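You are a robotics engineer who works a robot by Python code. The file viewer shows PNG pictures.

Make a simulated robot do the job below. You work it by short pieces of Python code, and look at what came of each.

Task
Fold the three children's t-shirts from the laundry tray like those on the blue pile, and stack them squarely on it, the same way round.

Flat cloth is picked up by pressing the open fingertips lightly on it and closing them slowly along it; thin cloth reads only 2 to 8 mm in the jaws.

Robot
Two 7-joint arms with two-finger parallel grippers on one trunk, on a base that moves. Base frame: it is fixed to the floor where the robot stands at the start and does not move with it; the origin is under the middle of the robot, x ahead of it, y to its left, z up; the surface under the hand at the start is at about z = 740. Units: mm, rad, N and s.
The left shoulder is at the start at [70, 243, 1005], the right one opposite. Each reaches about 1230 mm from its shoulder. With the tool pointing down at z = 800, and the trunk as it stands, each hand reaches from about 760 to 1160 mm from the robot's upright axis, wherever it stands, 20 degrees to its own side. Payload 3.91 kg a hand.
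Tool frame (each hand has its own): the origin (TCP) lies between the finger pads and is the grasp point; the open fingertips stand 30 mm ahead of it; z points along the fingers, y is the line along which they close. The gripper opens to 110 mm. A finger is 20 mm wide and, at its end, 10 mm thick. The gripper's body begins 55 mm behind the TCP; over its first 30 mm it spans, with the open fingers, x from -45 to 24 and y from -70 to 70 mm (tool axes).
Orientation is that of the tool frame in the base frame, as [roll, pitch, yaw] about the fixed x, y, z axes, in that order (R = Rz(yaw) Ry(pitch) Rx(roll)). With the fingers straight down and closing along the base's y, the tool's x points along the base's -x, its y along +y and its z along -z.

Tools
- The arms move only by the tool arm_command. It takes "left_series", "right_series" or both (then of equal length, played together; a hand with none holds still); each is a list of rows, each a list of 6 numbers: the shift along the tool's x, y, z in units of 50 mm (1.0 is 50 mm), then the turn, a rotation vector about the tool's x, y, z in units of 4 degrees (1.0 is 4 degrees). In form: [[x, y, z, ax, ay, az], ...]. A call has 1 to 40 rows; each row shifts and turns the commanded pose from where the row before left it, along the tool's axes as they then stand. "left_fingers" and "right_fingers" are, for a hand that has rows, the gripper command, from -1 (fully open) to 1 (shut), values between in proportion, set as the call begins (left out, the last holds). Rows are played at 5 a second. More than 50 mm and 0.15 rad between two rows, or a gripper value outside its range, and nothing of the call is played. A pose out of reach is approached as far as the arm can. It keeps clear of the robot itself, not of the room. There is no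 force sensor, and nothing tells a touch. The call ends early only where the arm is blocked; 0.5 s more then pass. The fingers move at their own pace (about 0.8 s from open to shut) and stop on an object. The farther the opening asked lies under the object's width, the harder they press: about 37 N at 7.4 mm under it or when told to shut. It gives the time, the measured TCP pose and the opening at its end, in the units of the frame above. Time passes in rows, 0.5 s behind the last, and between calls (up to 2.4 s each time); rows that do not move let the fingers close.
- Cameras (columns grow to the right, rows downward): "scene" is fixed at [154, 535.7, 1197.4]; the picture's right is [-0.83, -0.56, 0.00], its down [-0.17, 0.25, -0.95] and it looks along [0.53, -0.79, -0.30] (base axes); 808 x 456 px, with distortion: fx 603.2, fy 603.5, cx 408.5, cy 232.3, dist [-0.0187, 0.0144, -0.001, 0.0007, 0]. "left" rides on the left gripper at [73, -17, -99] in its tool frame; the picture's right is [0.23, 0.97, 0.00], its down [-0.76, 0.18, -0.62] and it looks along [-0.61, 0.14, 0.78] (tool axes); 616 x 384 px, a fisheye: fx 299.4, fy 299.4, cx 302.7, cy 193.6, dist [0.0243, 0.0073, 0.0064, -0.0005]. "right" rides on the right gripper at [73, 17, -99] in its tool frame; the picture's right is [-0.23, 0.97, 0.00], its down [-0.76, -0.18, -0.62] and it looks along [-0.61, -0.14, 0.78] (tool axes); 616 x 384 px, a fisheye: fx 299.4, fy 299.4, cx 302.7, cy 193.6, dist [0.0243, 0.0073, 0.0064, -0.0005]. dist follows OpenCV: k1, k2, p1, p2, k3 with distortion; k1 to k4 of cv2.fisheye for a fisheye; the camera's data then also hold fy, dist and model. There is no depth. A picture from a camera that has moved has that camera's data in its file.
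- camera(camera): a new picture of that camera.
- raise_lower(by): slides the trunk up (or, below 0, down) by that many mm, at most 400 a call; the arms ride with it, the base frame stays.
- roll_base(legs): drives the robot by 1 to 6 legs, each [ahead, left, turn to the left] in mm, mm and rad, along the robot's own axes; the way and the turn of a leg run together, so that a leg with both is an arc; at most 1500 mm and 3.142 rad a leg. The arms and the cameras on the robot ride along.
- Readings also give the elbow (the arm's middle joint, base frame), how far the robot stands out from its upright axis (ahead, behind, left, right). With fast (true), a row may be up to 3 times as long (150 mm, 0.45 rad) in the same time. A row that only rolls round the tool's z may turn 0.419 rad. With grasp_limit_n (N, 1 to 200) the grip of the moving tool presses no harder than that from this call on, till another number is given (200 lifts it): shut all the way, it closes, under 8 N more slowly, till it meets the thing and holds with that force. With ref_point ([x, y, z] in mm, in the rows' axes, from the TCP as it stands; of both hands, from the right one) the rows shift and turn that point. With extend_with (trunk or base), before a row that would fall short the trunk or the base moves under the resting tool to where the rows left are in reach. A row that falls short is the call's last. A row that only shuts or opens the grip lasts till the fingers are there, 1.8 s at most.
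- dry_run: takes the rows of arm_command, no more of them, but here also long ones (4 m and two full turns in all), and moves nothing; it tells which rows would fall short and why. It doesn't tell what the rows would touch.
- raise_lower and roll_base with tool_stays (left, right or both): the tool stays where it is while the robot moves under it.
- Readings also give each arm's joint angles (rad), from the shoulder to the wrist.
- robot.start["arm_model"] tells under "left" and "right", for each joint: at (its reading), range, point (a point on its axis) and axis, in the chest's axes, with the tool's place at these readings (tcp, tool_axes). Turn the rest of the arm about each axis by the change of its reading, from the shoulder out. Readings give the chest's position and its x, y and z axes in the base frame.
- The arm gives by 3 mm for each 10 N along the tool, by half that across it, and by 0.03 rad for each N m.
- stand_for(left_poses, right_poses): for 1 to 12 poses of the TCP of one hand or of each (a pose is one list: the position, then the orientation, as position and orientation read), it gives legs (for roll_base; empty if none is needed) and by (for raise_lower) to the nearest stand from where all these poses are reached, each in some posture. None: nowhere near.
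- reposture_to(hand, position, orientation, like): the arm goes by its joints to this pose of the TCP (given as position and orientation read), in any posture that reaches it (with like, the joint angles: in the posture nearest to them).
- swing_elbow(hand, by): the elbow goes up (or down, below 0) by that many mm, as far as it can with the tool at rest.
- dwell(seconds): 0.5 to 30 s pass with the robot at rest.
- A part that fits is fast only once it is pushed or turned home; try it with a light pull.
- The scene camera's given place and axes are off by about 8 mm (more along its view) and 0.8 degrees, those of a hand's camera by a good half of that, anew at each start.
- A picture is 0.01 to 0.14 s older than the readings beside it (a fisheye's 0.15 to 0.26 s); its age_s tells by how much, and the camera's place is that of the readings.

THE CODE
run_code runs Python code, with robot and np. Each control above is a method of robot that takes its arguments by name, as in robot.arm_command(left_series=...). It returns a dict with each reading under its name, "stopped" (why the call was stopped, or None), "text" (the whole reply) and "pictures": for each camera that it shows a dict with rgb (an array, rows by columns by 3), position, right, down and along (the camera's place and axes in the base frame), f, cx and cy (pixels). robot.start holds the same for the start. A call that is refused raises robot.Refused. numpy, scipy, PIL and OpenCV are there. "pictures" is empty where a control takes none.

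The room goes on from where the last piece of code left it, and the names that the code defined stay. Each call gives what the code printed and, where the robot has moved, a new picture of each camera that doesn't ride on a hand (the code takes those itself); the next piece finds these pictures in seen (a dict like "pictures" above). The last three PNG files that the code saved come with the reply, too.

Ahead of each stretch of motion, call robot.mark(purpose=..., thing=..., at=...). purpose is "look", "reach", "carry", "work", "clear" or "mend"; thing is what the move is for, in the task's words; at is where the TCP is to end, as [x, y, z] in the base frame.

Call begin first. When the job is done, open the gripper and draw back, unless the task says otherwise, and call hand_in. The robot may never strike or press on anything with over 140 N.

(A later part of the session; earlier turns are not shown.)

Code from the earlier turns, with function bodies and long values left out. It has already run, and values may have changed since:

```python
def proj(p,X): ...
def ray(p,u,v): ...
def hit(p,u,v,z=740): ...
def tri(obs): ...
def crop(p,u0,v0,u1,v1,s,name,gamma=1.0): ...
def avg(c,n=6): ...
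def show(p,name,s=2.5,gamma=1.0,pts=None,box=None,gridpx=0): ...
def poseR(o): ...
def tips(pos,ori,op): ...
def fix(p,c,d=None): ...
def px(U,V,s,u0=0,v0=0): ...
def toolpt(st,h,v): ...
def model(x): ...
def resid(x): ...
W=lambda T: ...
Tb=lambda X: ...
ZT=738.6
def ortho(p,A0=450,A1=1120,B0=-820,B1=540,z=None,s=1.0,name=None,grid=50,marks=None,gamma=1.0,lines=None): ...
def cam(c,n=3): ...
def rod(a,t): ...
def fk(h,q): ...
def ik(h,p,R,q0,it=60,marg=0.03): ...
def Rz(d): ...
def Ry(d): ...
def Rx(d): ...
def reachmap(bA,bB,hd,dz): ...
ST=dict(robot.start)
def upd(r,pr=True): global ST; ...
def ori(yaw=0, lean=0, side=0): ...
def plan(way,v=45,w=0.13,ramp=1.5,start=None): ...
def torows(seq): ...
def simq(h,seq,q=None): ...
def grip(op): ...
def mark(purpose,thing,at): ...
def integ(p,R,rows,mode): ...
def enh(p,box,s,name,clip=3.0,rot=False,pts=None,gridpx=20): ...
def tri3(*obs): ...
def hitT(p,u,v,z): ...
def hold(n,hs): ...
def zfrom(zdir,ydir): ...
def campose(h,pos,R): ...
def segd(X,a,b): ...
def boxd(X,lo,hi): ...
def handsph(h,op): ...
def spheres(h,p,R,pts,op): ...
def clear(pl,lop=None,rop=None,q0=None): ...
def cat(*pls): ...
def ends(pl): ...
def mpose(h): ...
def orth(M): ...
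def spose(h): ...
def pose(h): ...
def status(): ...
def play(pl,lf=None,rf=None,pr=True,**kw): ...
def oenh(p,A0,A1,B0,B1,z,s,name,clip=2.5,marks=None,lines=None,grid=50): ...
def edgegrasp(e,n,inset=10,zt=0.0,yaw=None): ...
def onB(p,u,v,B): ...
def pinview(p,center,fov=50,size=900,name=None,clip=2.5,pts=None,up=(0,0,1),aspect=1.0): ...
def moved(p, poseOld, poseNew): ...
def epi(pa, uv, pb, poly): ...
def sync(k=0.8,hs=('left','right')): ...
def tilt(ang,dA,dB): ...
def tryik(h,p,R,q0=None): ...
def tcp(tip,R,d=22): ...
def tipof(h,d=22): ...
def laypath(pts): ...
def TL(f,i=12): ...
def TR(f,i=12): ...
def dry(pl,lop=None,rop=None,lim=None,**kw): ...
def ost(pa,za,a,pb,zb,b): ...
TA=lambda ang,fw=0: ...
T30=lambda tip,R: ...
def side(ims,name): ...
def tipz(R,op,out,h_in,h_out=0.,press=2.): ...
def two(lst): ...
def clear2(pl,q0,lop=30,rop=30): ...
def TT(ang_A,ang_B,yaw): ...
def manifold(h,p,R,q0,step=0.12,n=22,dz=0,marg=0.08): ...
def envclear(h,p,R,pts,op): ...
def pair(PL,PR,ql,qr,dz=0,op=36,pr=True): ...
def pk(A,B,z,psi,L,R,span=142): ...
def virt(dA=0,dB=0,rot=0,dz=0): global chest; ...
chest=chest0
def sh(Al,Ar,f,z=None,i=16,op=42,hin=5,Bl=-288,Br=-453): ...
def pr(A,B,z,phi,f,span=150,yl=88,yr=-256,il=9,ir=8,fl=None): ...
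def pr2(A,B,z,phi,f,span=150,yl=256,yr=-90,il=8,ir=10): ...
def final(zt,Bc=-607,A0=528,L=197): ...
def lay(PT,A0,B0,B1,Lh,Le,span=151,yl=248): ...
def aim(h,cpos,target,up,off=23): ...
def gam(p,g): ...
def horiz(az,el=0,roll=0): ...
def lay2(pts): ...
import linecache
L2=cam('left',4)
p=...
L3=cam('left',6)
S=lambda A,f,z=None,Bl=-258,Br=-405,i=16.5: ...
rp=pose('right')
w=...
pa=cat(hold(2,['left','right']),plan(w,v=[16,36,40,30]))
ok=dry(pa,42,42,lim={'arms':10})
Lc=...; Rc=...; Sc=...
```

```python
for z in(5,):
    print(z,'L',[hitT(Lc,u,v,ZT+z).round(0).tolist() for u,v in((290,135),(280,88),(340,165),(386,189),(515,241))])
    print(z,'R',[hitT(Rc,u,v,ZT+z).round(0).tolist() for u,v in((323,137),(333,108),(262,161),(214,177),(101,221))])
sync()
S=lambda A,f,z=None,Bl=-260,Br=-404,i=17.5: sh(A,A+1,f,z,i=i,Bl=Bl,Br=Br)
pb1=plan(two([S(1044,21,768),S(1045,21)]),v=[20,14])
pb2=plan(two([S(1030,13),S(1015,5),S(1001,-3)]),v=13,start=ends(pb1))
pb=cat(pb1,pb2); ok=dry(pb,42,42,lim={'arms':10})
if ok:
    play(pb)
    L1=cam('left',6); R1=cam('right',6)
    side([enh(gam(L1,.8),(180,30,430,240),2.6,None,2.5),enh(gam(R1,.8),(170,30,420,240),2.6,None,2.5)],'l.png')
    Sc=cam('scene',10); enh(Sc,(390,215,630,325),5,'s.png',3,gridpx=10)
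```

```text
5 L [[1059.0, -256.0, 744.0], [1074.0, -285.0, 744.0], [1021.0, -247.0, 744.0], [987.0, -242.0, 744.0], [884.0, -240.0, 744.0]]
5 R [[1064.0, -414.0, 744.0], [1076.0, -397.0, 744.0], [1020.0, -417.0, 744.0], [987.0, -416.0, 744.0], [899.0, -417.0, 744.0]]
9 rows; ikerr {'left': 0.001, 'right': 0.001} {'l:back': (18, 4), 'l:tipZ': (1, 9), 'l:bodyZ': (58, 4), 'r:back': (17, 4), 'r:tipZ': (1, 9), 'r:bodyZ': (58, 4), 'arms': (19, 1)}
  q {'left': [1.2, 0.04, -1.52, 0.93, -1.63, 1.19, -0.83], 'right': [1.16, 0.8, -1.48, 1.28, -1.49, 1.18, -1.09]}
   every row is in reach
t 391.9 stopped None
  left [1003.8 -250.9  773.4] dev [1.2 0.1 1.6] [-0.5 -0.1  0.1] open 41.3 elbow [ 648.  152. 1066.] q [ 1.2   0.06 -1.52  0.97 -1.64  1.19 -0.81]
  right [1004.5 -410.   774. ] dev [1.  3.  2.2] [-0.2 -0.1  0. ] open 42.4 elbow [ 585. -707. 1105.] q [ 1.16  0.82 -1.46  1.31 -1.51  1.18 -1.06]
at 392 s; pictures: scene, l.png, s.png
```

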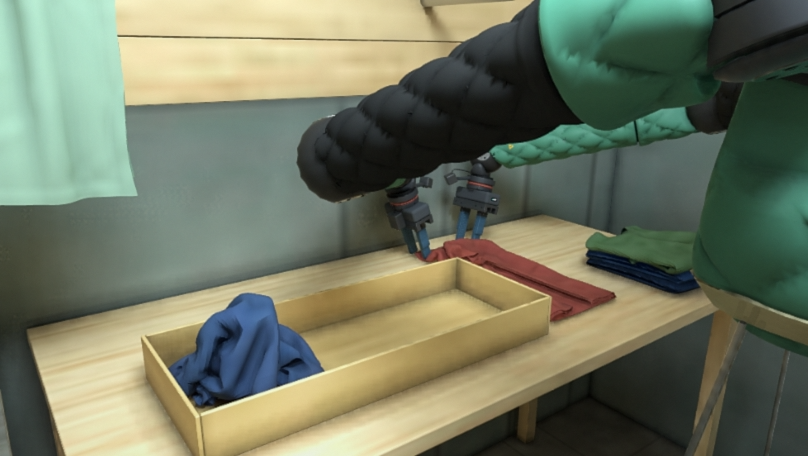

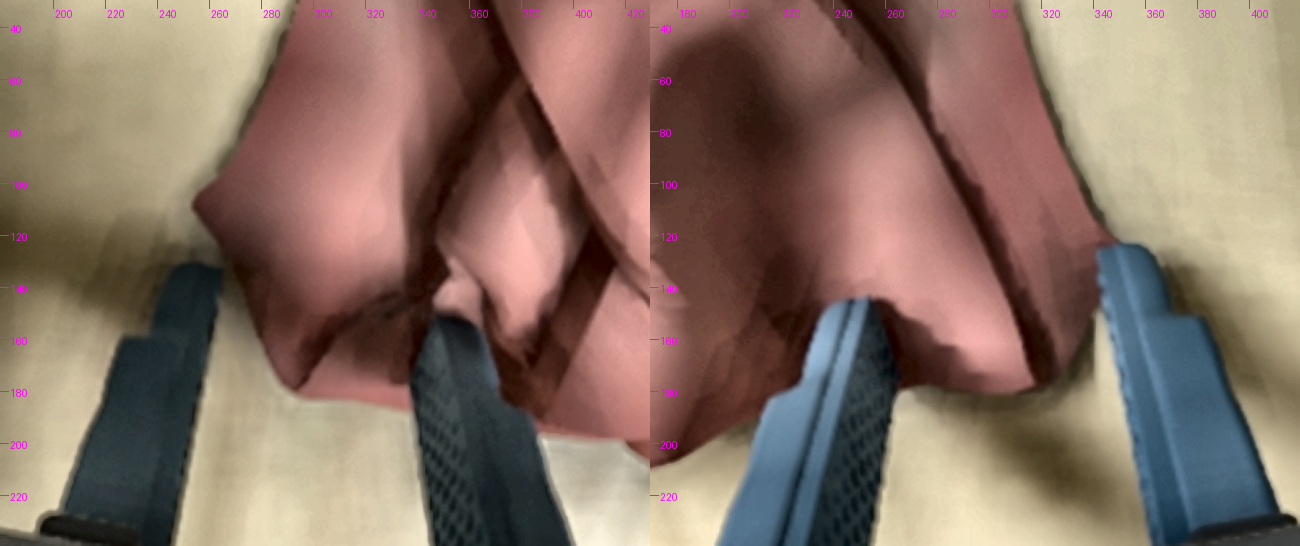

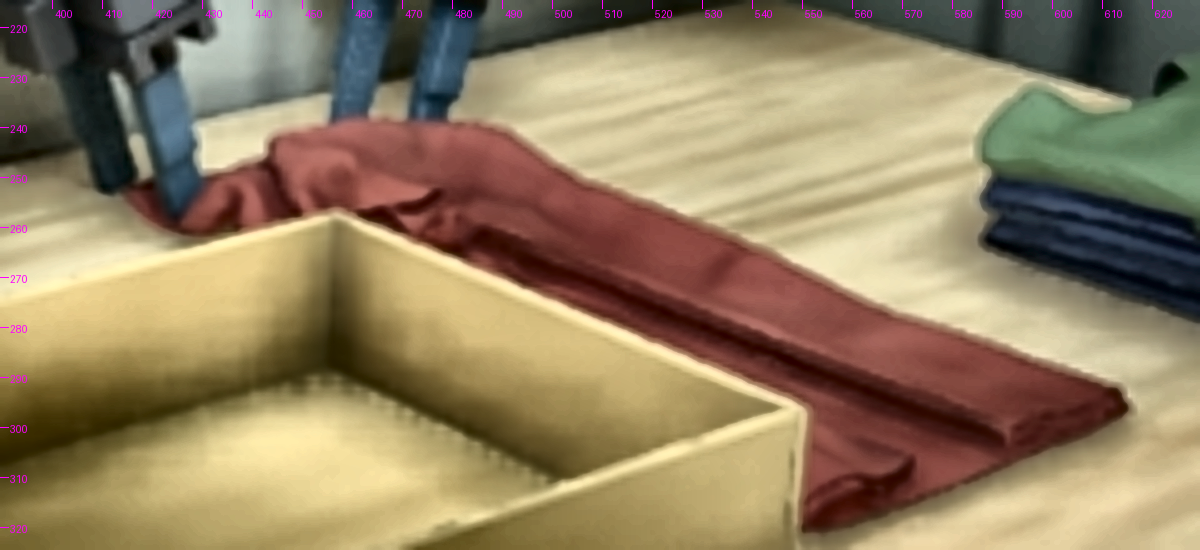

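```python
def sh2(A,f,z,Bl,Br,il=17.5,ir=17.5,dA=0):
    return T30([A,Bl,z],TL(f,il)@ori(90)),T30([A+dA,Br,z],TR(f,ir)@ori(-90))
mark('work','red t-shirt, fold in half',sh2(613,24,762,-246,-394)[0][0])
play(hold(2,['left','right']),lf=0,rf=0)
W_=[sh2(999,-2,775,-260,-405),sh2(972,2,838,-258,-406,16,18),sh2(880,8,905,-255,-403,14,19),sh2(752,14,900,-251,-399,12,21),sh2(670,18,835,-248,-396,10,22),sh2(637,20,785,-246,-394,8,23)]
pc=plan(two(W_),v=[22,34,36,36,34,26])
pd=plan(two([sh2(622,22,771,-246,-394,7,24),sh2(613,24,763,-246,-394,6,24)]),v=16,start=ends(pc))
ok=dry(cat(pc,pd),5,5); ok2=dry(cat(pc,pd),30,30)
```

```text
t 397.2 stopped None
  left [1002.9 -251.   774.4] dev [ 0.4 -0.   2.6] [-0.5  0.1 -0. ] open 3.0 elbow [ 647.  149. 1066.] q [ 1.2   0.06 -1.52  0.96 -1.63  1.2  -0.81]
  right [1004.8 -410.2  774.4] dev [1.3 2.8 2.6] [0.  0.1 0.2] open 4.8 elbow [ 586. -708. 1101.] q [ 1.16  0.81 -1.46  1.31 -1.5   1.19 -1.07]
22 rows; ikerr {'left': 0.001, 'right': 0.001} {'l:rail': (100, 8), 'l:towel': (70, 12), 'l:back': (19, 1), 'l:tray': (22, 22), 'l:tipZ': (12, 1), 'r:back': (18, 1), 'r:pile': (34, 22), 'r:tipZ': (12, 1), 'r:bodyZ': (55, 22), 'arms': (12, 22)}
  q {'left': [1.2, 0.26, -1.89, 2.11, -2.53, 1.45, 0.34], 'right': [0.82, 1.39, -1.59, 2.36, -2.63, 0.65, -0.11]}
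   every row is in reach
   TOO CLOSE {'arms': 12}
22 rows; ikerr {'left': 0.001, 'right': 0.001} {'l:rail': (100, 8), 'l:towel': (70, 12), 'l:back': (19, 1), 'l:tray': (22, 22), 'l:tipZ': (12, 1), 'r:back': (18, 1), 'r:pile': (34, 22), 'r:tipZ': (12, 1), 'r:bodyZ': (55, 22), 'arms': (12, 22)}
  q {'left': [1.2, 0.26, -1.89, 2.11, -2.53, 1.45, 0.34], 'right': [0.82, 1.39, -1.59, 2.36, -2.63, 0.65, -0.11]}
   every row is in reach
   TOO CLOSE {'arms': 12}
at 397 s; pictures: scene
```

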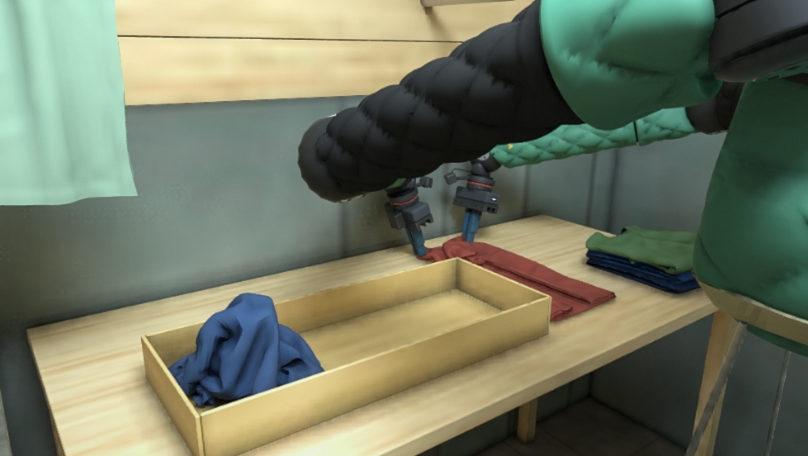

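```python
W_=[sh2(999,-2,775,-260,-405),sh2(972,2,838,-258,-406,16,18),sh2(880,8,905,-255,-403,14,20),sh2(752,14,900,-251,-399,13,21),sh2(670,18,835,-248,-396,11,22),sh2(637,20,785,-246,-394,10,23)]
pc=plan(two(W_),v=[22,34,36,36,34,26])
pd=plan(two([sh2(622,22,771,-246,-394,9,24),sh2(613,24,763,-246,-394,8,24)]),v=16,start=ends(pc))
ok=dry(cat(pc,pd),5,5)
q,b=clear(cat(pc,pd),5,5)
c_,C_=chest(); p_,R_=pd['left'][-1]; _,_,pts=ik('left',C_.T@(p_-c_),C_.T@R_,q['left'],marg=0.0); print((pts@C_.T+c_).round(0))
if ok and (pts@C_.T+c_)[3][2]>940:
    play(pc)
    Lc=cam('left',6); Rc=cam('right',6); Sc=cam('scene',8)
    enh(gam(Lc,.8),(0,0,616,300),2,'l.png',2.0,gridpx=40); enh(gam(Rc,.8),(0,0,616,300),2,'r.png',2.0,gridpx=40)
    enh(Sc,(440,200,680,340),5,'s.png',3,gridpx=20)
```

```text
22 rows; ikerr {'left': 0.001, 'right': 0.001} {'l:rail': (100, 8), 'l:towel': (70, 12), 'l:back': (19, 1), 'l:tray': (20, 22), 'l:tipZ': (12, 1), 'r:back': (18, 1), 'r:pile': (34, 22), 'r:tipZ': (12, 1), 'r:bodyZ': (55, 22), 'arms': (16, 22)}
  q {'left': [1.19, 0.28, -1.88, 2.11, -2.55, 1.42, 0.33], 'right': [0.82, 1.39, -1.59, 2.36, -2.63, 0.65, -0.12]}
   every row is in reach
22 rows; ikerr {'left': 0.001, 'right': 0.001} {'l:rail': (100, 8), 'l:towel': (70, 12), 'l:back': (19, 1), 'l:tray': (20, 22), 'l:tipZ': (12, 1), 'r:back': (18, 1), 'r:pile': (34, 22), 'r:tipZ': (12, 1), 'r:bodyZ': (55, 22), 'arms': (16, 22)}
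  q {'left': [1.19, 0.28, -1.88, 2.11, -2.55, 1.42, 0.33], 'right': [0.82, 1.39, -1.59, 2.36, -2.63, 0.65, -0.12]}
[[ 156.   20. 1258.]
 [ 148.  106. 1258.]
 [ 288.  164. 1200.]
 [ 622.  267. 1050.]
 [ 612.  108. 1009.]
 [ 524. -216.  962.]
 [ 546. -224.  912.]]
t 401.9 stopped None
  left [ 629.  -242.   812.3] dev [ 2.2 -1.1 -0.4] [0.1 0.2 0.2] open 3.0 elbow [ 618.  283. 1064.] q [ 1.21  0.31 -1.8   2.1  -2.43  1.37  0.25]
  right [ 629.8 -405.1  809.5] dev [ 2.8  0.3 -1.4] [0.2 0.  0.2] open 4.5 elbow [ 349. -886. 1170.] q [ 0.91  1.38 -1.57  2.34 -2.38  0.72 -0.27]
at 402 s; pictures: scene, l.png, r.png, s.png
```

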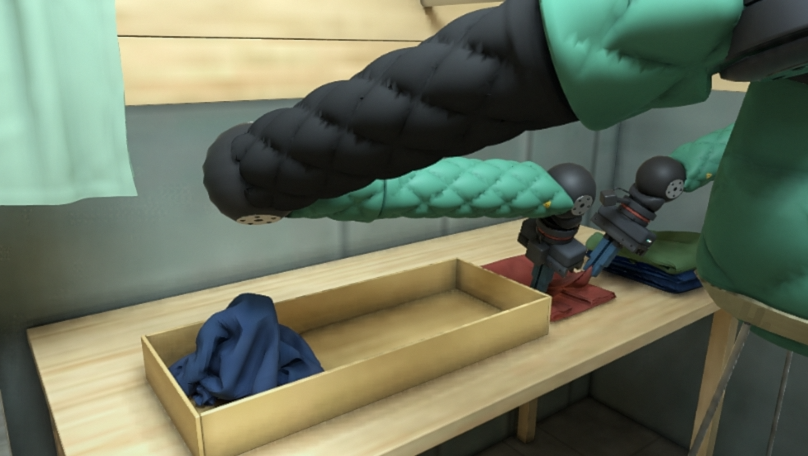

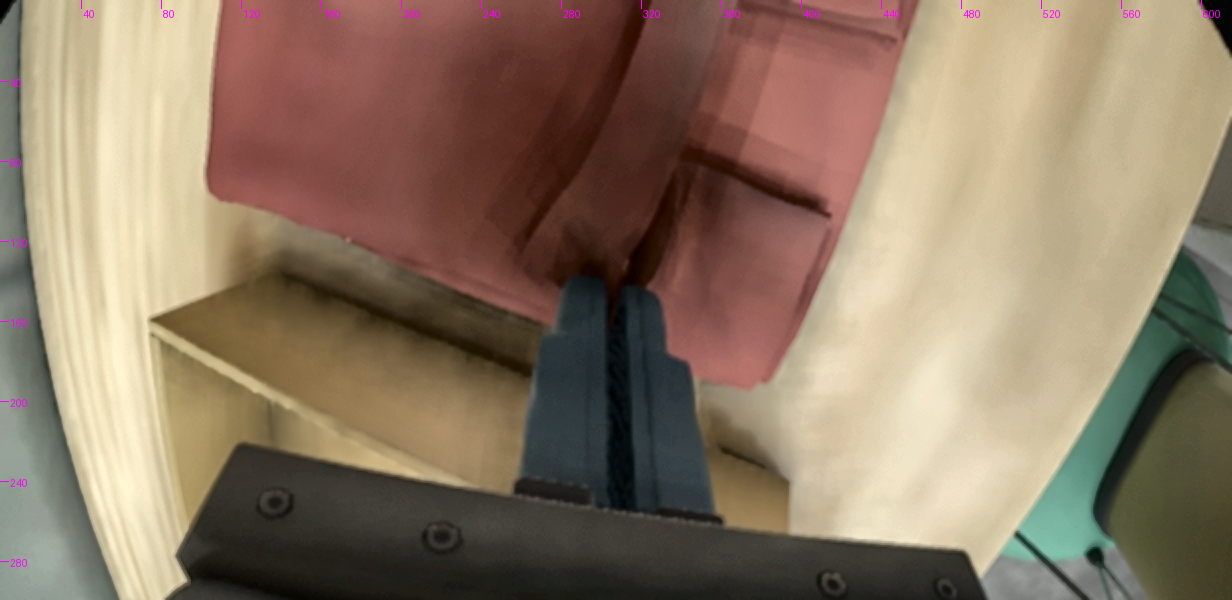

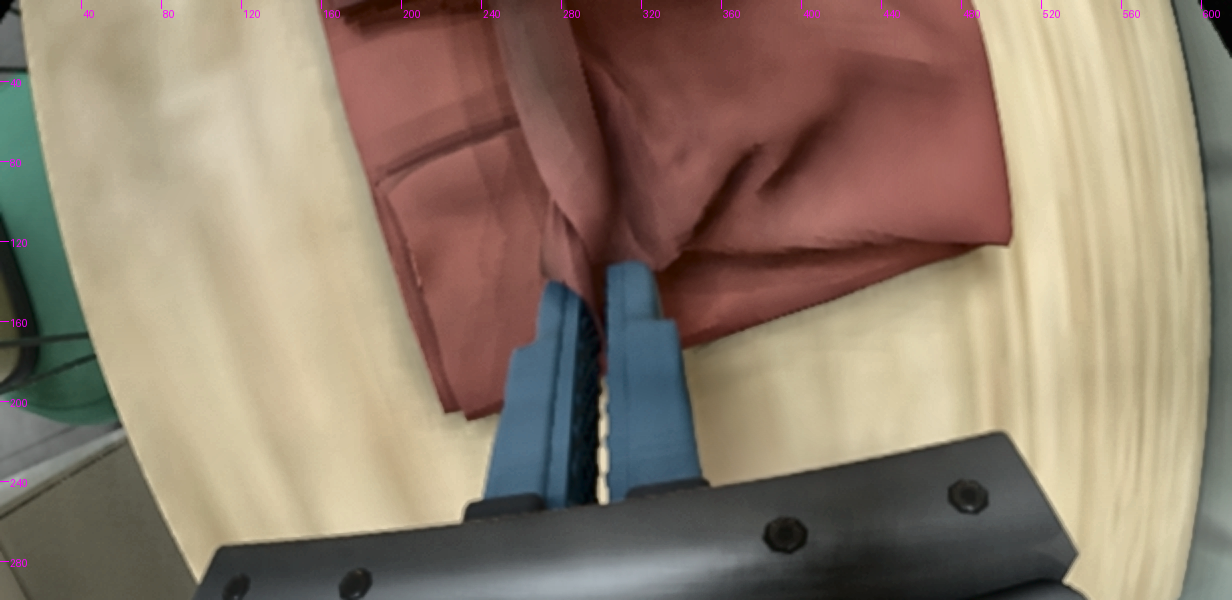

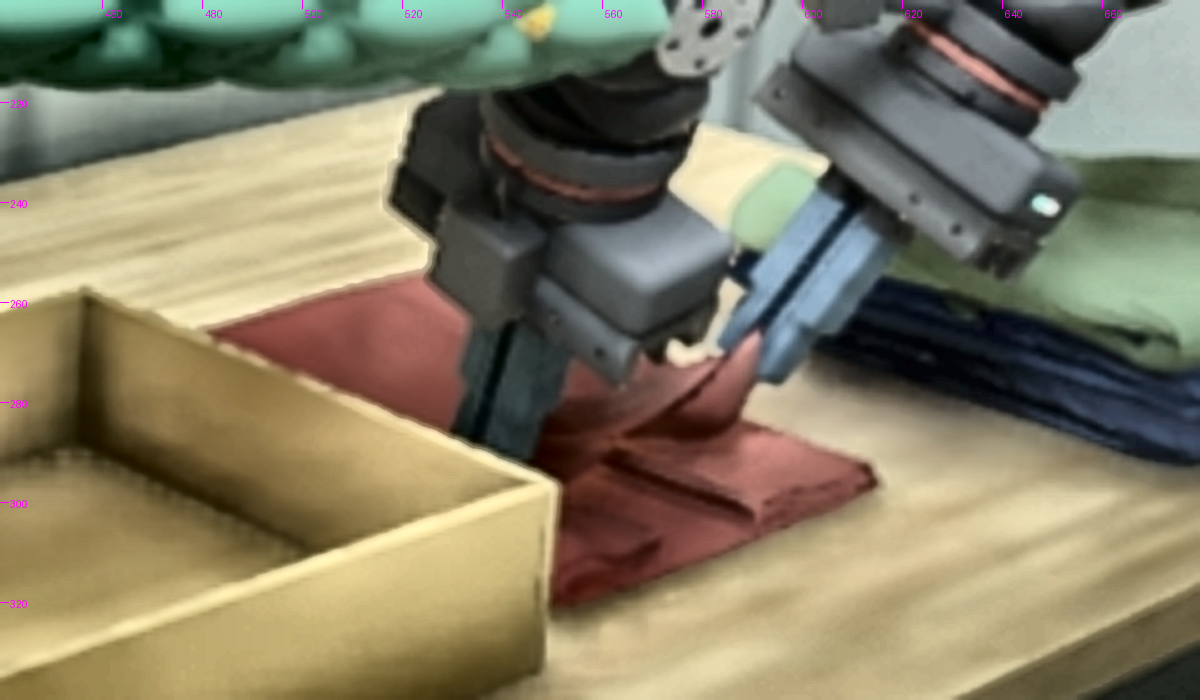

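```python
print('L hem',[hitT(Lc,u,v,ZT+3).round(0).tolist() for u,v in((382,191),(420,115),(458,5))],'fold',[hitT(Lc,u,v,ZT+12).round(0).tolist() for u,v in((105,95),(110,5))],'side',[hitT(Lc,u,v,ZT+8).round(0).tolist() for u,v in((173,120),(270,160),(350,189))])
print('R hem',[hitT(Rc,u,v,ZT+3).round(0).tolist() for u,v in((222,205),(186,95),(160,5))],'fold',[hitT(Rc,u,v,ZT+12).round(0).tolist() for u,v in((505,120),(490,5))],'side',[hitT(Rc,u,v,ZT+6).round(0).tolist() for u,v in((440,140),(345,173),(245,207))])
side([oenh(Lc,540,900,-480,-160,8,2,None,grid=20),oenh(Rc,540,900,-480,-160,8,2,None,grid=20)],'o.png')
```

```text
L hem [[591.0, -226.0, 742.0], [587.0, -280.0, 742.0], [587.0, -349.0, 742.0]] fold [[832.0, -228.0, 751.0], [836.0, -306.0, 751.0]] side [[752.0, -224.0, 747.0], [667.0, -221.0, 747.0], [611.0, -221.0, 747.0]]
R hem [[590.0, -418.0, 742.0], [589.0, -346.0, 742.0], [588.0, -282.0, 742.0]] fold [[828.0, -421.0, 751.0], [842.0, -321.0, 751.0]] side [[754.0, -422.0, 745.0], [672.0, -423.0, 745.0], [603.0, -423.0, 745.0]]
at 402 s; pictures: o.png
```

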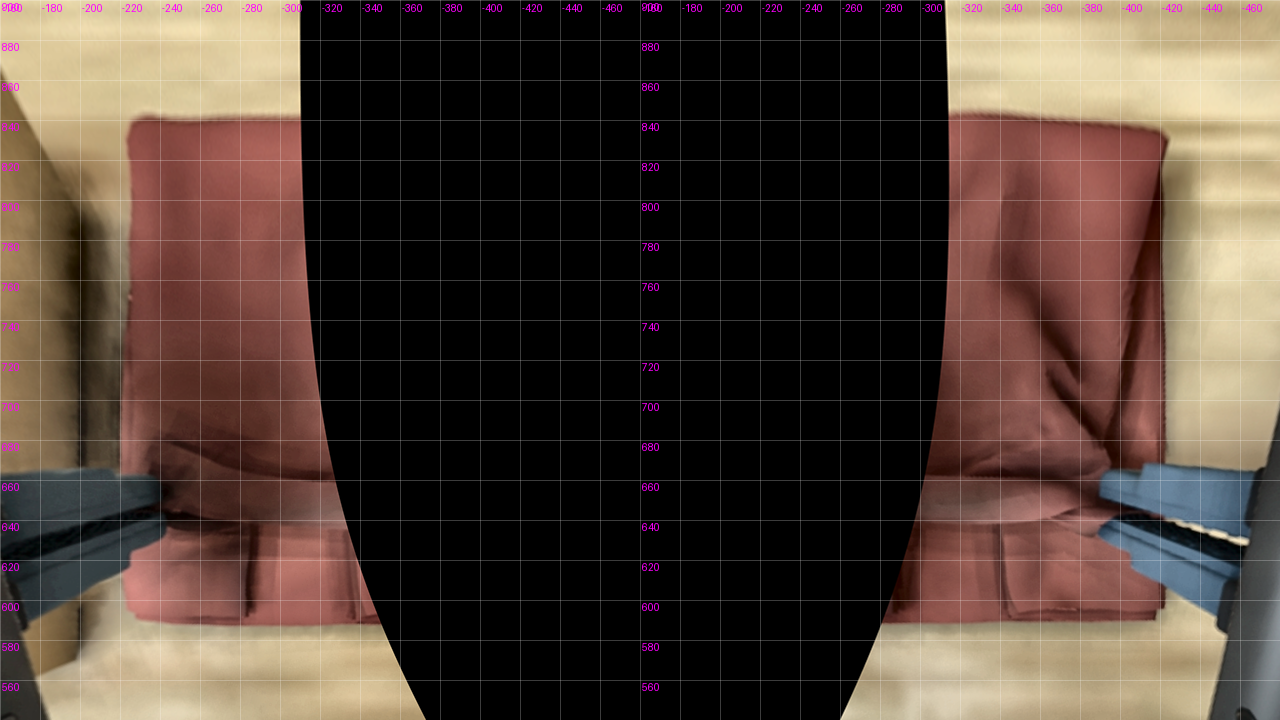

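```python
sync()
pd=plan(two([sh2(621,22,771,-245,-397,9,23),sh2(611,24,762,-244,-398,8,23)]),v=16)
pe=cat({h:[pd[h][-1]]*3 for h in pd},plan(two([sh2(602,22,779,-243,-400,8,22),sh2(598,14,806,-243,-402,10,20)]),v=20,start=ends(pd)))
assert dry(cat(pd,pe),30,30,lim={'tray':12})
play(pd)
mark('reach','red t-shirt, both neck-end corners, all layers',sh2(598,14,806,-243,-402,10,20)[0][0])
play(pe,lf=30,rf=30)
Lc=cam('left',6); Rc=cam('right',6); Sc=cam('scene',8)
enh(gam(Lc,.8),(0,0,616,300),2,'l.png',2.0,gridpx=40); enh(gam(Rc,.8),(0,0,616,300),2,'r.png',2.0,gridpx=40)
side([oenh(Lc,540,900,-480,-160,10,2,None,grid=20),oenh(Rc,540,900,-480,-160,10,2,None,grid=20)],'o.png')
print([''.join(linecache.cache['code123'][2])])
```

```text
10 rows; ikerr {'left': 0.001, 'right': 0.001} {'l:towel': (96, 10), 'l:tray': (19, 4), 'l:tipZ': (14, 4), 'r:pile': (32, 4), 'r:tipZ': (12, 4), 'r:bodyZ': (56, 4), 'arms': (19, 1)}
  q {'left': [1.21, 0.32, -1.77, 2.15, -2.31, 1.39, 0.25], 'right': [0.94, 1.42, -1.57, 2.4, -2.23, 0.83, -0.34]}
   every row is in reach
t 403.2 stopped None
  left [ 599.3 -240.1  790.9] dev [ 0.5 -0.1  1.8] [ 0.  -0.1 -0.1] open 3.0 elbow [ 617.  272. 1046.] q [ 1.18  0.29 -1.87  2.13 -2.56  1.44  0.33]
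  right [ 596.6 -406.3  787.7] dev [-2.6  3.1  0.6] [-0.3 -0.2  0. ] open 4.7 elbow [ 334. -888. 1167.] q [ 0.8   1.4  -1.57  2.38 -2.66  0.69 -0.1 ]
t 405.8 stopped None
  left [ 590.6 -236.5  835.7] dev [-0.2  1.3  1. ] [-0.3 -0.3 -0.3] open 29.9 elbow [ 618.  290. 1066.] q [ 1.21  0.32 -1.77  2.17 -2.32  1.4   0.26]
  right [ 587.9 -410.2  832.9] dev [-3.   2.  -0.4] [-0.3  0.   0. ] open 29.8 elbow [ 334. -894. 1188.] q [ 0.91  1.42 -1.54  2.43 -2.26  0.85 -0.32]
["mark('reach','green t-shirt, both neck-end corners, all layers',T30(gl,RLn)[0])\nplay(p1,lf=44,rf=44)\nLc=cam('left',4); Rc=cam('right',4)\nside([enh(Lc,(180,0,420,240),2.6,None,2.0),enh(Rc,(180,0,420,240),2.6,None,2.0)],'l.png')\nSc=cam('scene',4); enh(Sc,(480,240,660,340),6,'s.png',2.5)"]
at 406 s; pictures: scene, l.png, r.png, o.png
```

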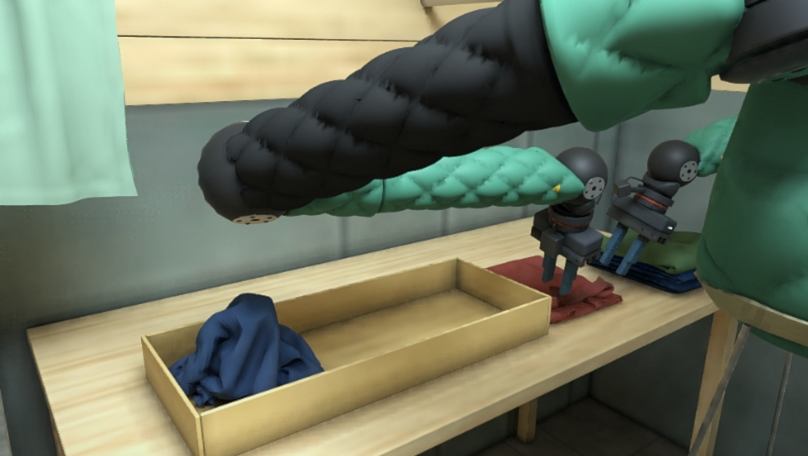

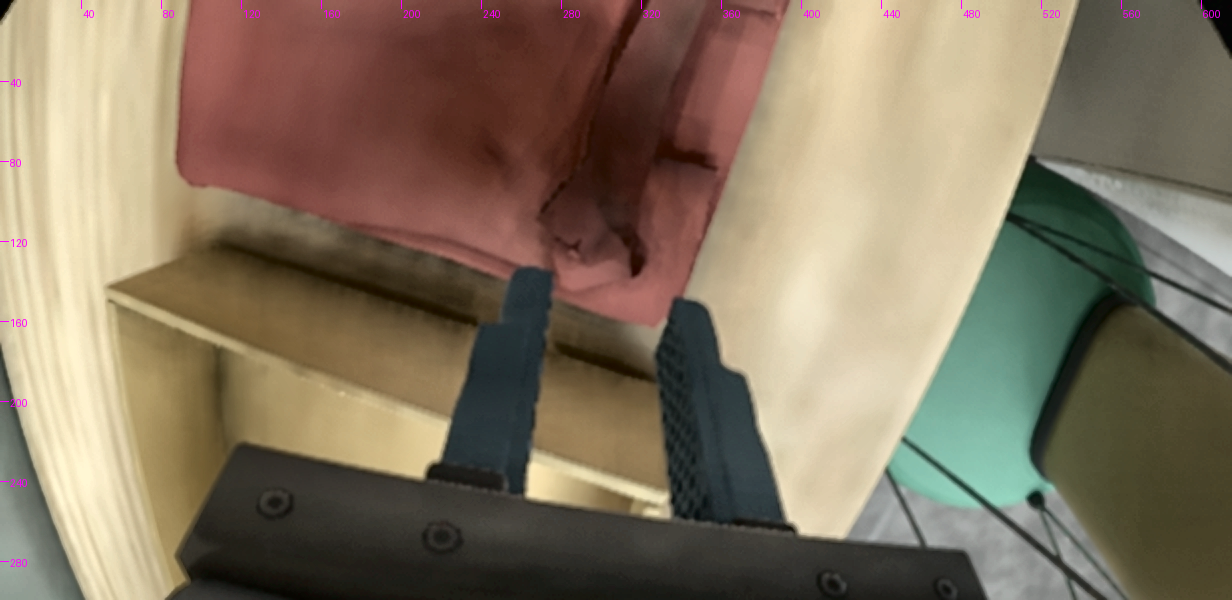

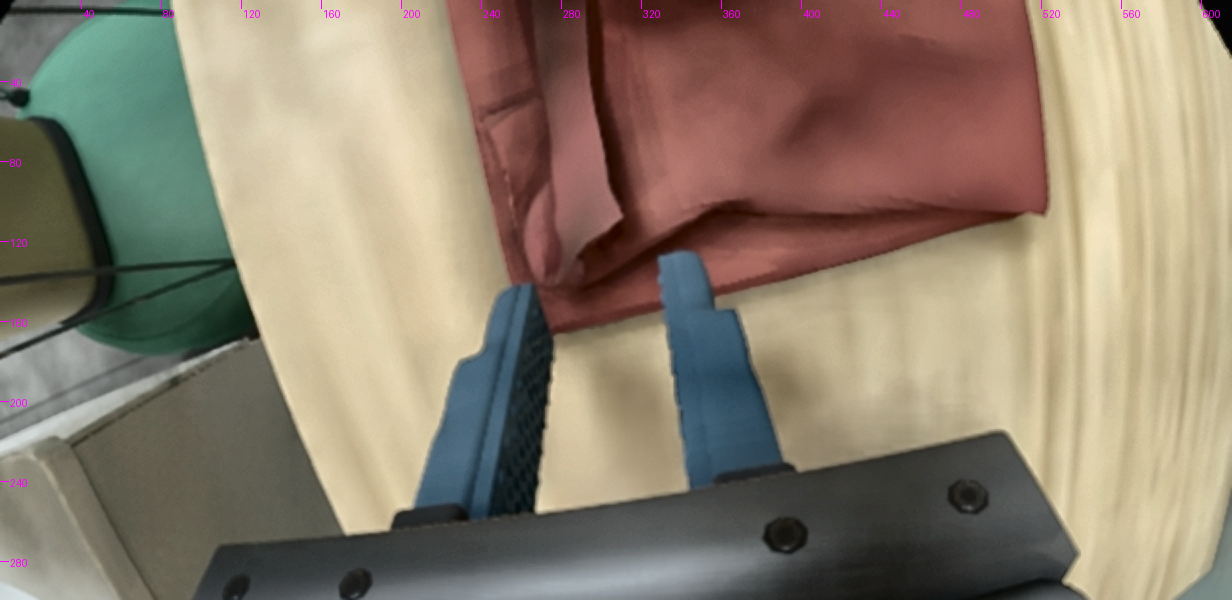

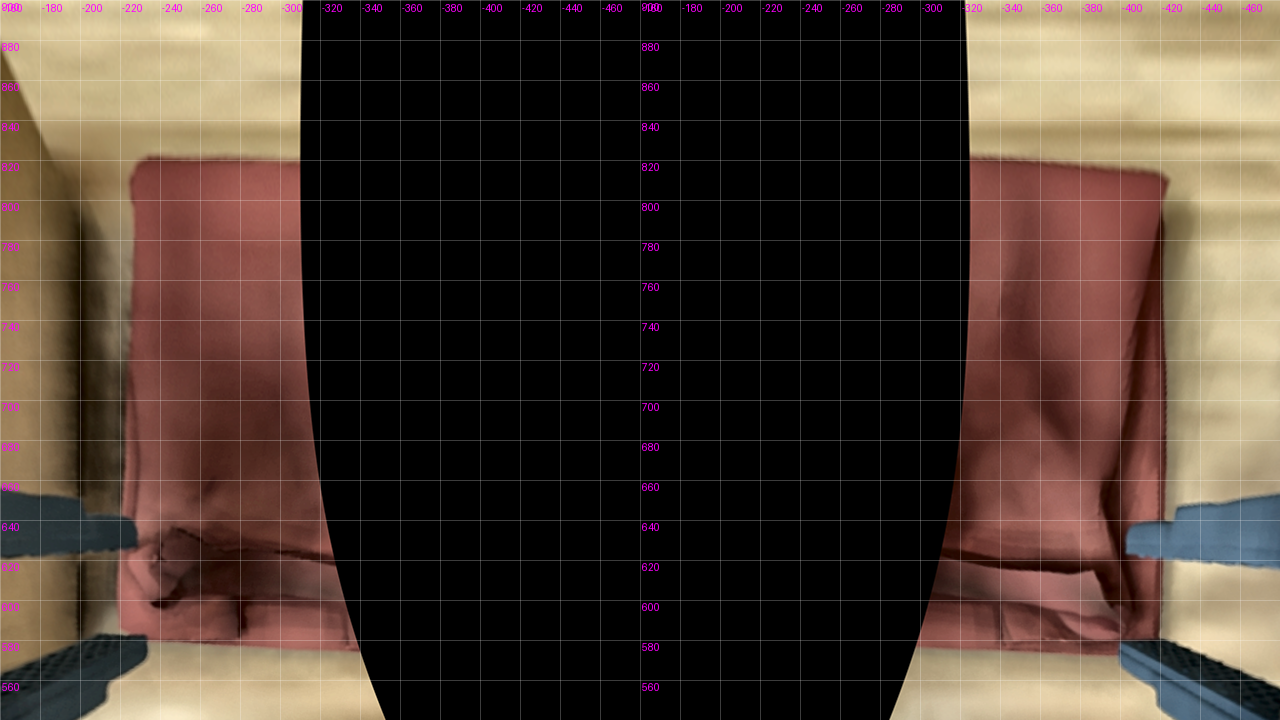

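```python
Lc=cam('left',12); Rc=cam('right',12); Sc=cam('scene',12)
enh(gam(Lc,.7),(240,0,400,180),5.5,'l.png',3.0,gridpx=10); enh(gam(Rc,.7),(210,0,370,180),5.5,'r.png',3.0,gridpx=10)
enh(gam(Sc,.8),(535,255,635,330),12,'s.png',3,gridpx=10)
print(Tb(Lc['position']),Tb(Rc['position']))
```

```text
[ 579.598 -295.393  949.504] [ 579.76  -378.028  951.667]
at 406 s; pictures: l.png, r.png, s.png
```

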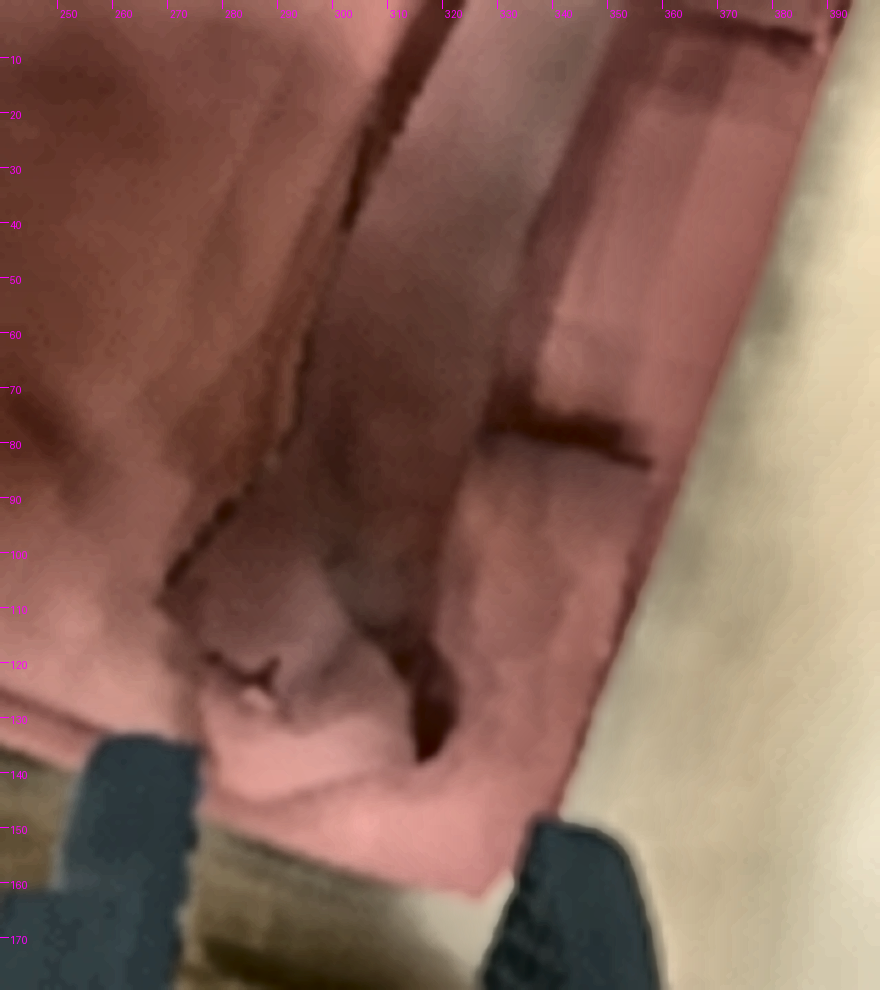

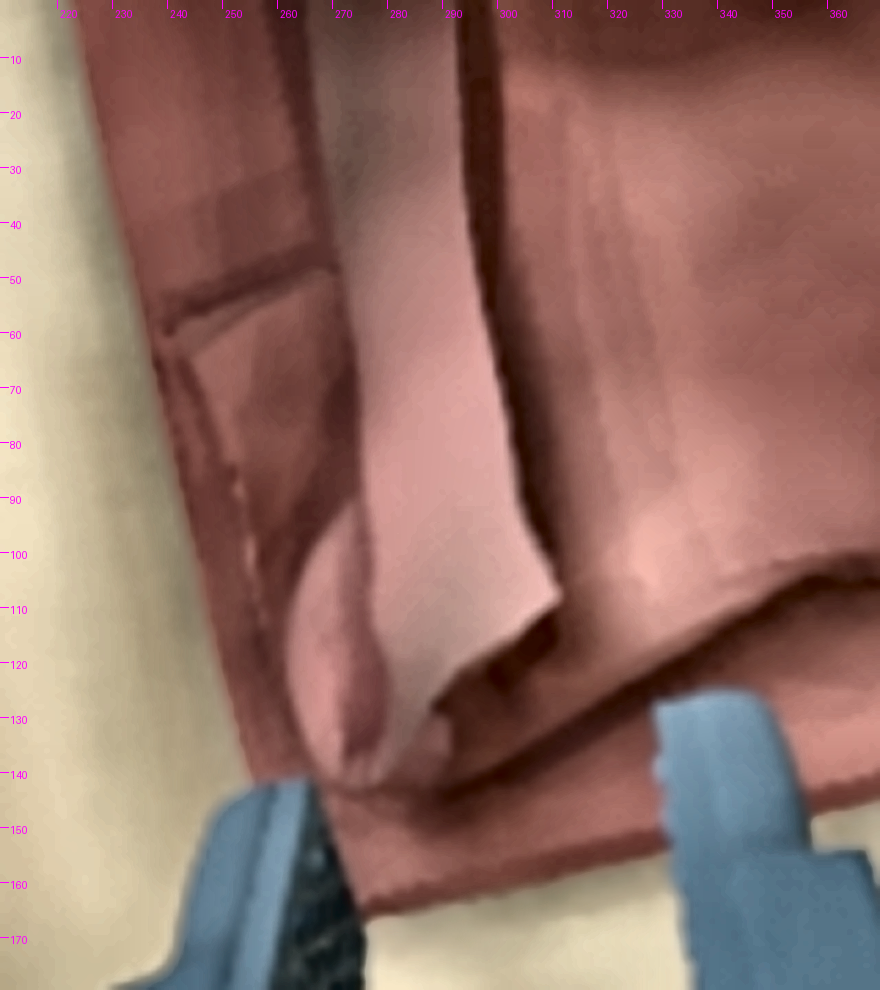

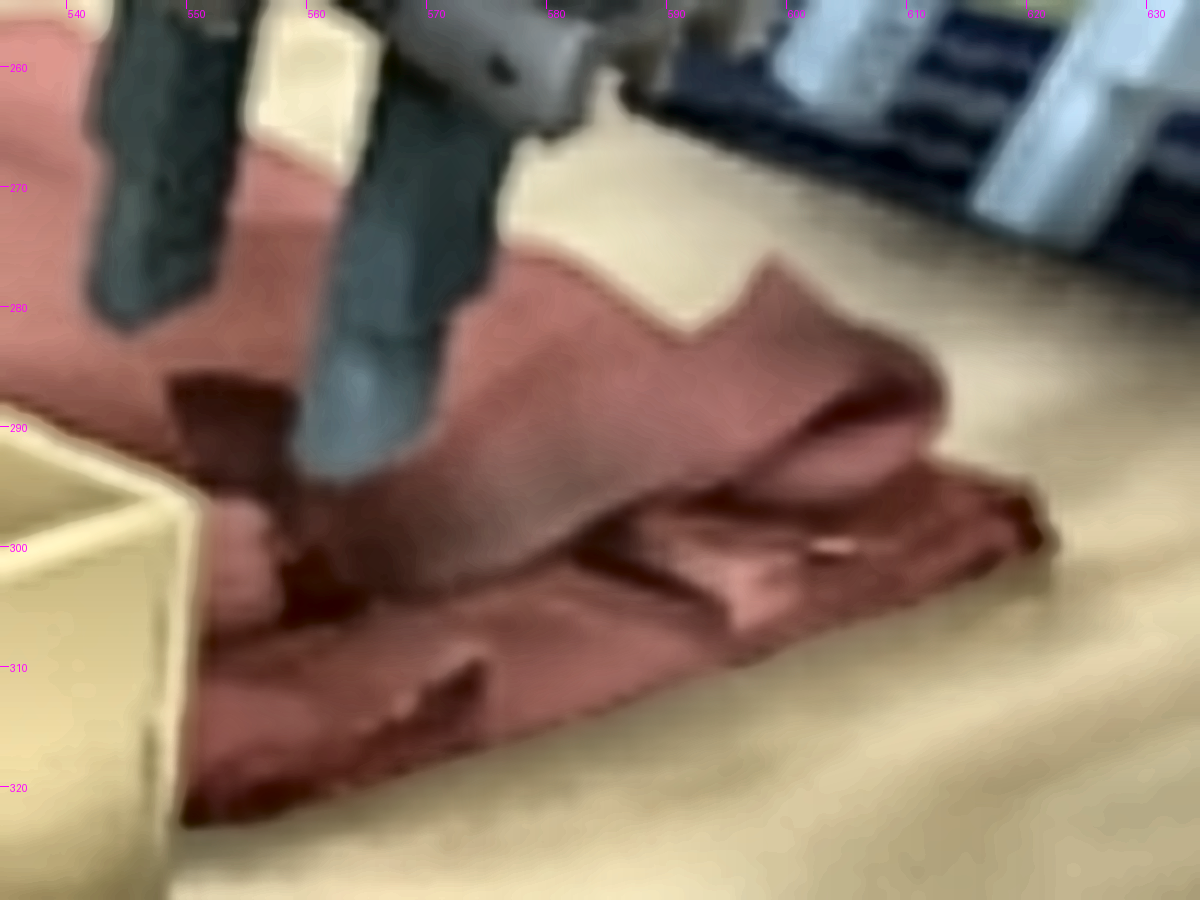

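```python
print('Ltip',tri3((Lc,268,108),(Sc,548.5,286)),'Rtip',tri3((Rc,312,108),(Sc,599,276)))
print('ref hem corner R',tri3((Rc,275,166),(Sc,622,299.5)))
for z in(25,32,40,48): print(z,hitT(Lc,268,108,ZT+z).round(0),hitT(Rc,312,108,ZT+z).round(0))
print('hem',[hitT(Lc,u,v,ZT+3).round(0).tolist() for u,v in((328,162),(361,90),(392,5))],[hitT(Rc,u,v,ZT+3).round(0).tolist() for u,v in((275,166),(238,62),(224,3))])
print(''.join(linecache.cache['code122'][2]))
```

```text
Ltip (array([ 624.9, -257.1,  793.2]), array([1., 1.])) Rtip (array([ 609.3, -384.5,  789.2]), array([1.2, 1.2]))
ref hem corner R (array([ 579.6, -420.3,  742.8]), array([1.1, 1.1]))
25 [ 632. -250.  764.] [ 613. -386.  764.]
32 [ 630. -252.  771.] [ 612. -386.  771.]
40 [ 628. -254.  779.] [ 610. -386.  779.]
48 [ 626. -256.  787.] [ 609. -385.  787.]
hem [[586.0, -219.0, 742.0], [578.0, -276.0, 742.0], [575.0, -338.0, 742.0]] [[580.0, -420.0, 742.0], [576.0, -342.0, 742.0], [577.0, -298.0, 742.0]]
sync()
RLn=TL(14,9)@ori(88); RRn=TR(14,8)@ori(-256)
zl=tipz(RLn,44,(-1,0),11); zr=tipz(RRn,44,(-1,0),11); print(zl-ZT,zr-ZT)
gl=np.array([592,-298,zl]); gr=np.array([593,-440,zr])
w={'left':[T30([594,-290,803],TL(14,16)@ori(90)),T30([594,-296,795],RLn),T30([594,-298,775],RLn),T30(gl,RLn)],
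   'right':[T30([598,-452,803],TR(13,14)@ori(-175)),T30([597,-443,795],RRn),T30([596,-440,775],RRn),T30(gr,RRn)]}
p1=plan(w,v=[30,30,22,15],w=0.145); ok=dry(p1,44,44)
at 406 s; pictures: none, as the robot has not moved
```

```python
sync()
W_=[sh2(611,8,800,-254,-389,13,24,dA=-9),sh2(612,5,770,-255,-387,13,25,dA=-9),sh2(580,3,765,-255,-387,13,25,dA=-8),sh2(556,2,757,-255,-387,13,25,dA=-6)]
p=plan(two(W_),v=[18,18,18,15]); ok=dry(p,70,70,lim={'tray':10,'arms':12})
if ok:
    mark('work','red t-shirt, smooth the collar down',W_[-1][0][0])
    play(p,lf=70,rf=70)
    Lc=cam('left',8); Rc=cam('right',8); Sc=cam('scene',10)
    enh(gam(Lc,.8),(0,0,616,300),2,'l.png',2.0,gridpx=40); enh(gam(Rc,.8),(0,0,616,300),2,'r.png',2.0,gridpx=40)
    enh(gam(Sc,.8),(520,245,660,340),8,'s.png',3,gridpx=10)
```

```text
8 rows; ikerr {'left': 0.001, 'right': 0.001} {'l:towel': (96, 1), 'l:tray': (23, 8), 'l:tipZ': (15, 8), 'r:pile': (43, 8), 'r:tipZ': (14, 8), 'arms': (17, 8)}
  q {'left': [1.12, 0.33, -1.77, 2.1, -2.18, 1.28, 0.18], 'right': [0.87, 1.38, -1.6, 2.34, -2.01, 0.77, -0.49]}
   every row is in reach
t 407.8 stopped None
  left [ 556.5 -248.8  785.8] dev [ 1.6 -0.5 -0.4] [ 0.2 -0.2  0.2] open 70.2 elbow [ 600.  289. 1026.] q [ 1.13  0.33 -1.77  2.11 -2.19  1.3   0.2 ]
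  right [ 550.1 -399.5  782.6] dev [ 1.1  0.2 -1.6] [-0.1 -0.4  0. ] open 69.7 elbow [ 339. -887. 1171.] q [ 0.9   1.39 -1.63  2.36 -2.04  0.77 -0.47]
at 408 s; pictures: scene, l.png, r.png, s.png
```

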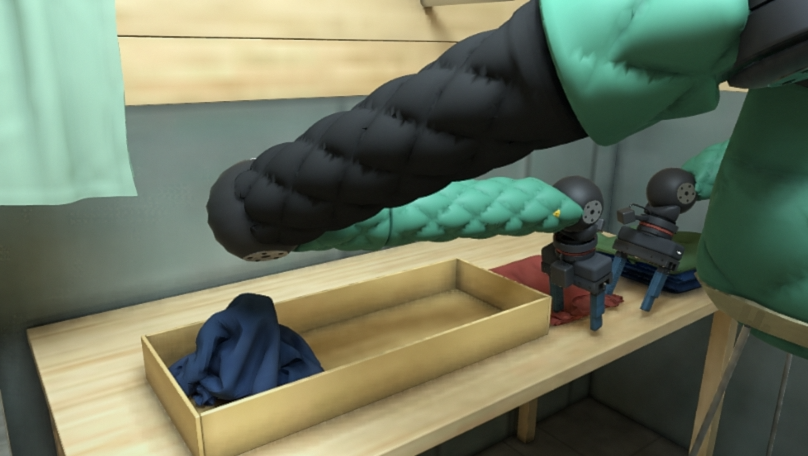

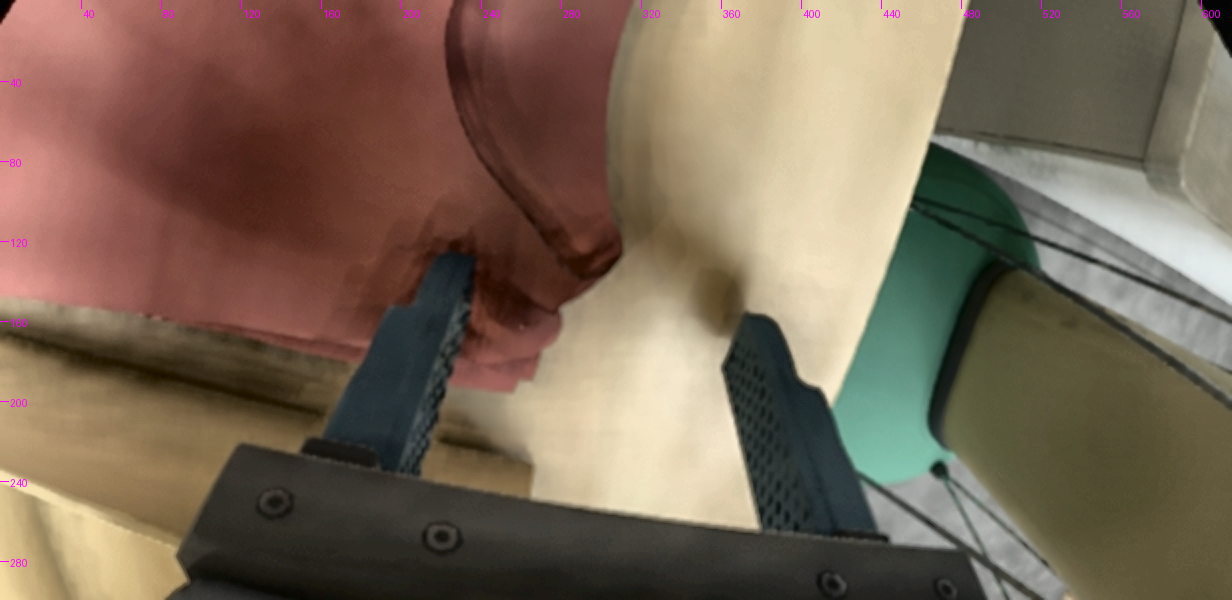

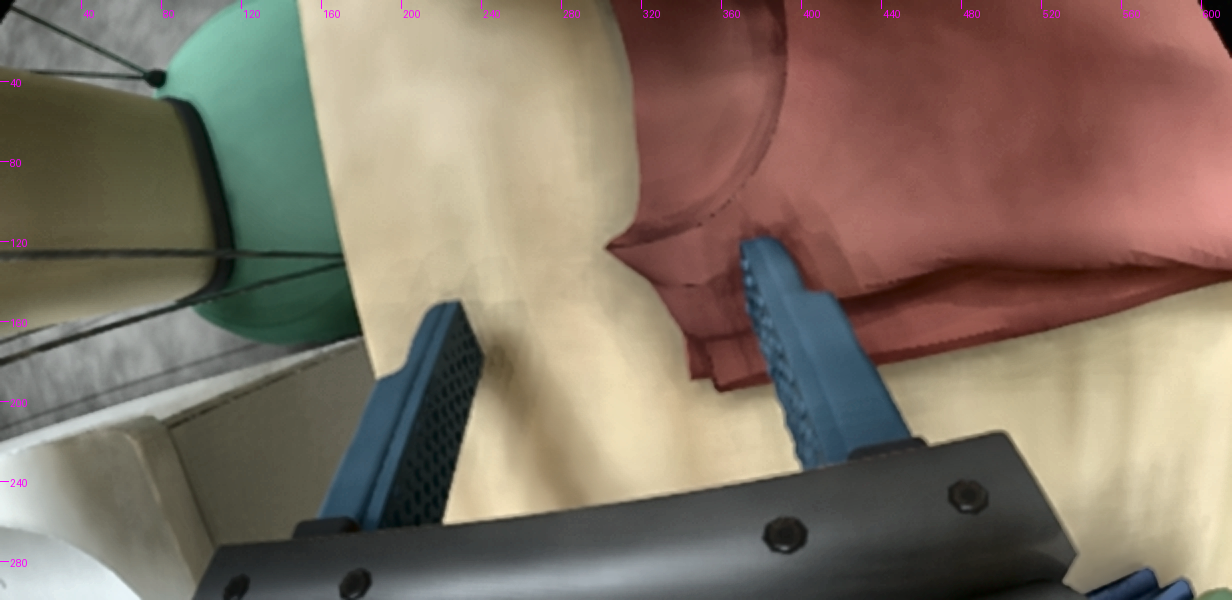

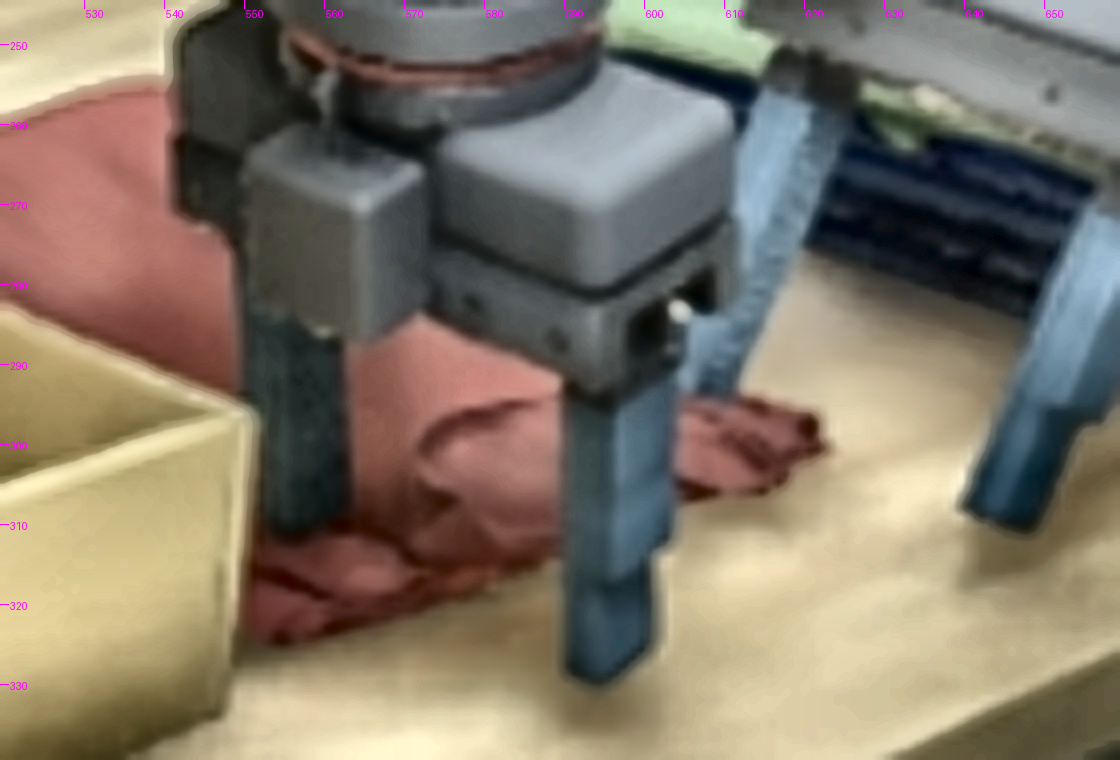

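```python
side([oenh(Lc,530,860,-460,-180,8,2.4,None,grid=20),oenh(Rc,530,860,-460,-180,8,2.4,None,grid=20)],'o.png')
print('L',[hitT(Lc,u,v,ZT+z).round(0).tolist() for u,v,z in((258,194,4),(279,160,9),(309,126,10),(304,60,8))])
print('R',[hitT(Rc,u,v,ZT+z).round(0).tolist() for u,v,z in((358,194,4),(345,188,3),(302,123,10),(318,70,8))])
print('fold',[hitT(Sc,u,v,ZT+15).round(0).tolist() for u,v in((492,267),(536,255))])
```

```text
L [[576.0, -222.0, 743.0], [568.0, -247.0, 748.0], [556.0, -269.0, 749.0], [566.0, -302.0, 747.0]]
R [[576.0, -420.0, 743.0], [569.0, -416.0, 742.0], [554.0, -376.0, 749.0], [567.0, -351.0, 747.0]]
fold [[831.0, -321.0, 754.0], [830.0, -459.0, 754.0]]
at 408 s; pictures: o.png
```

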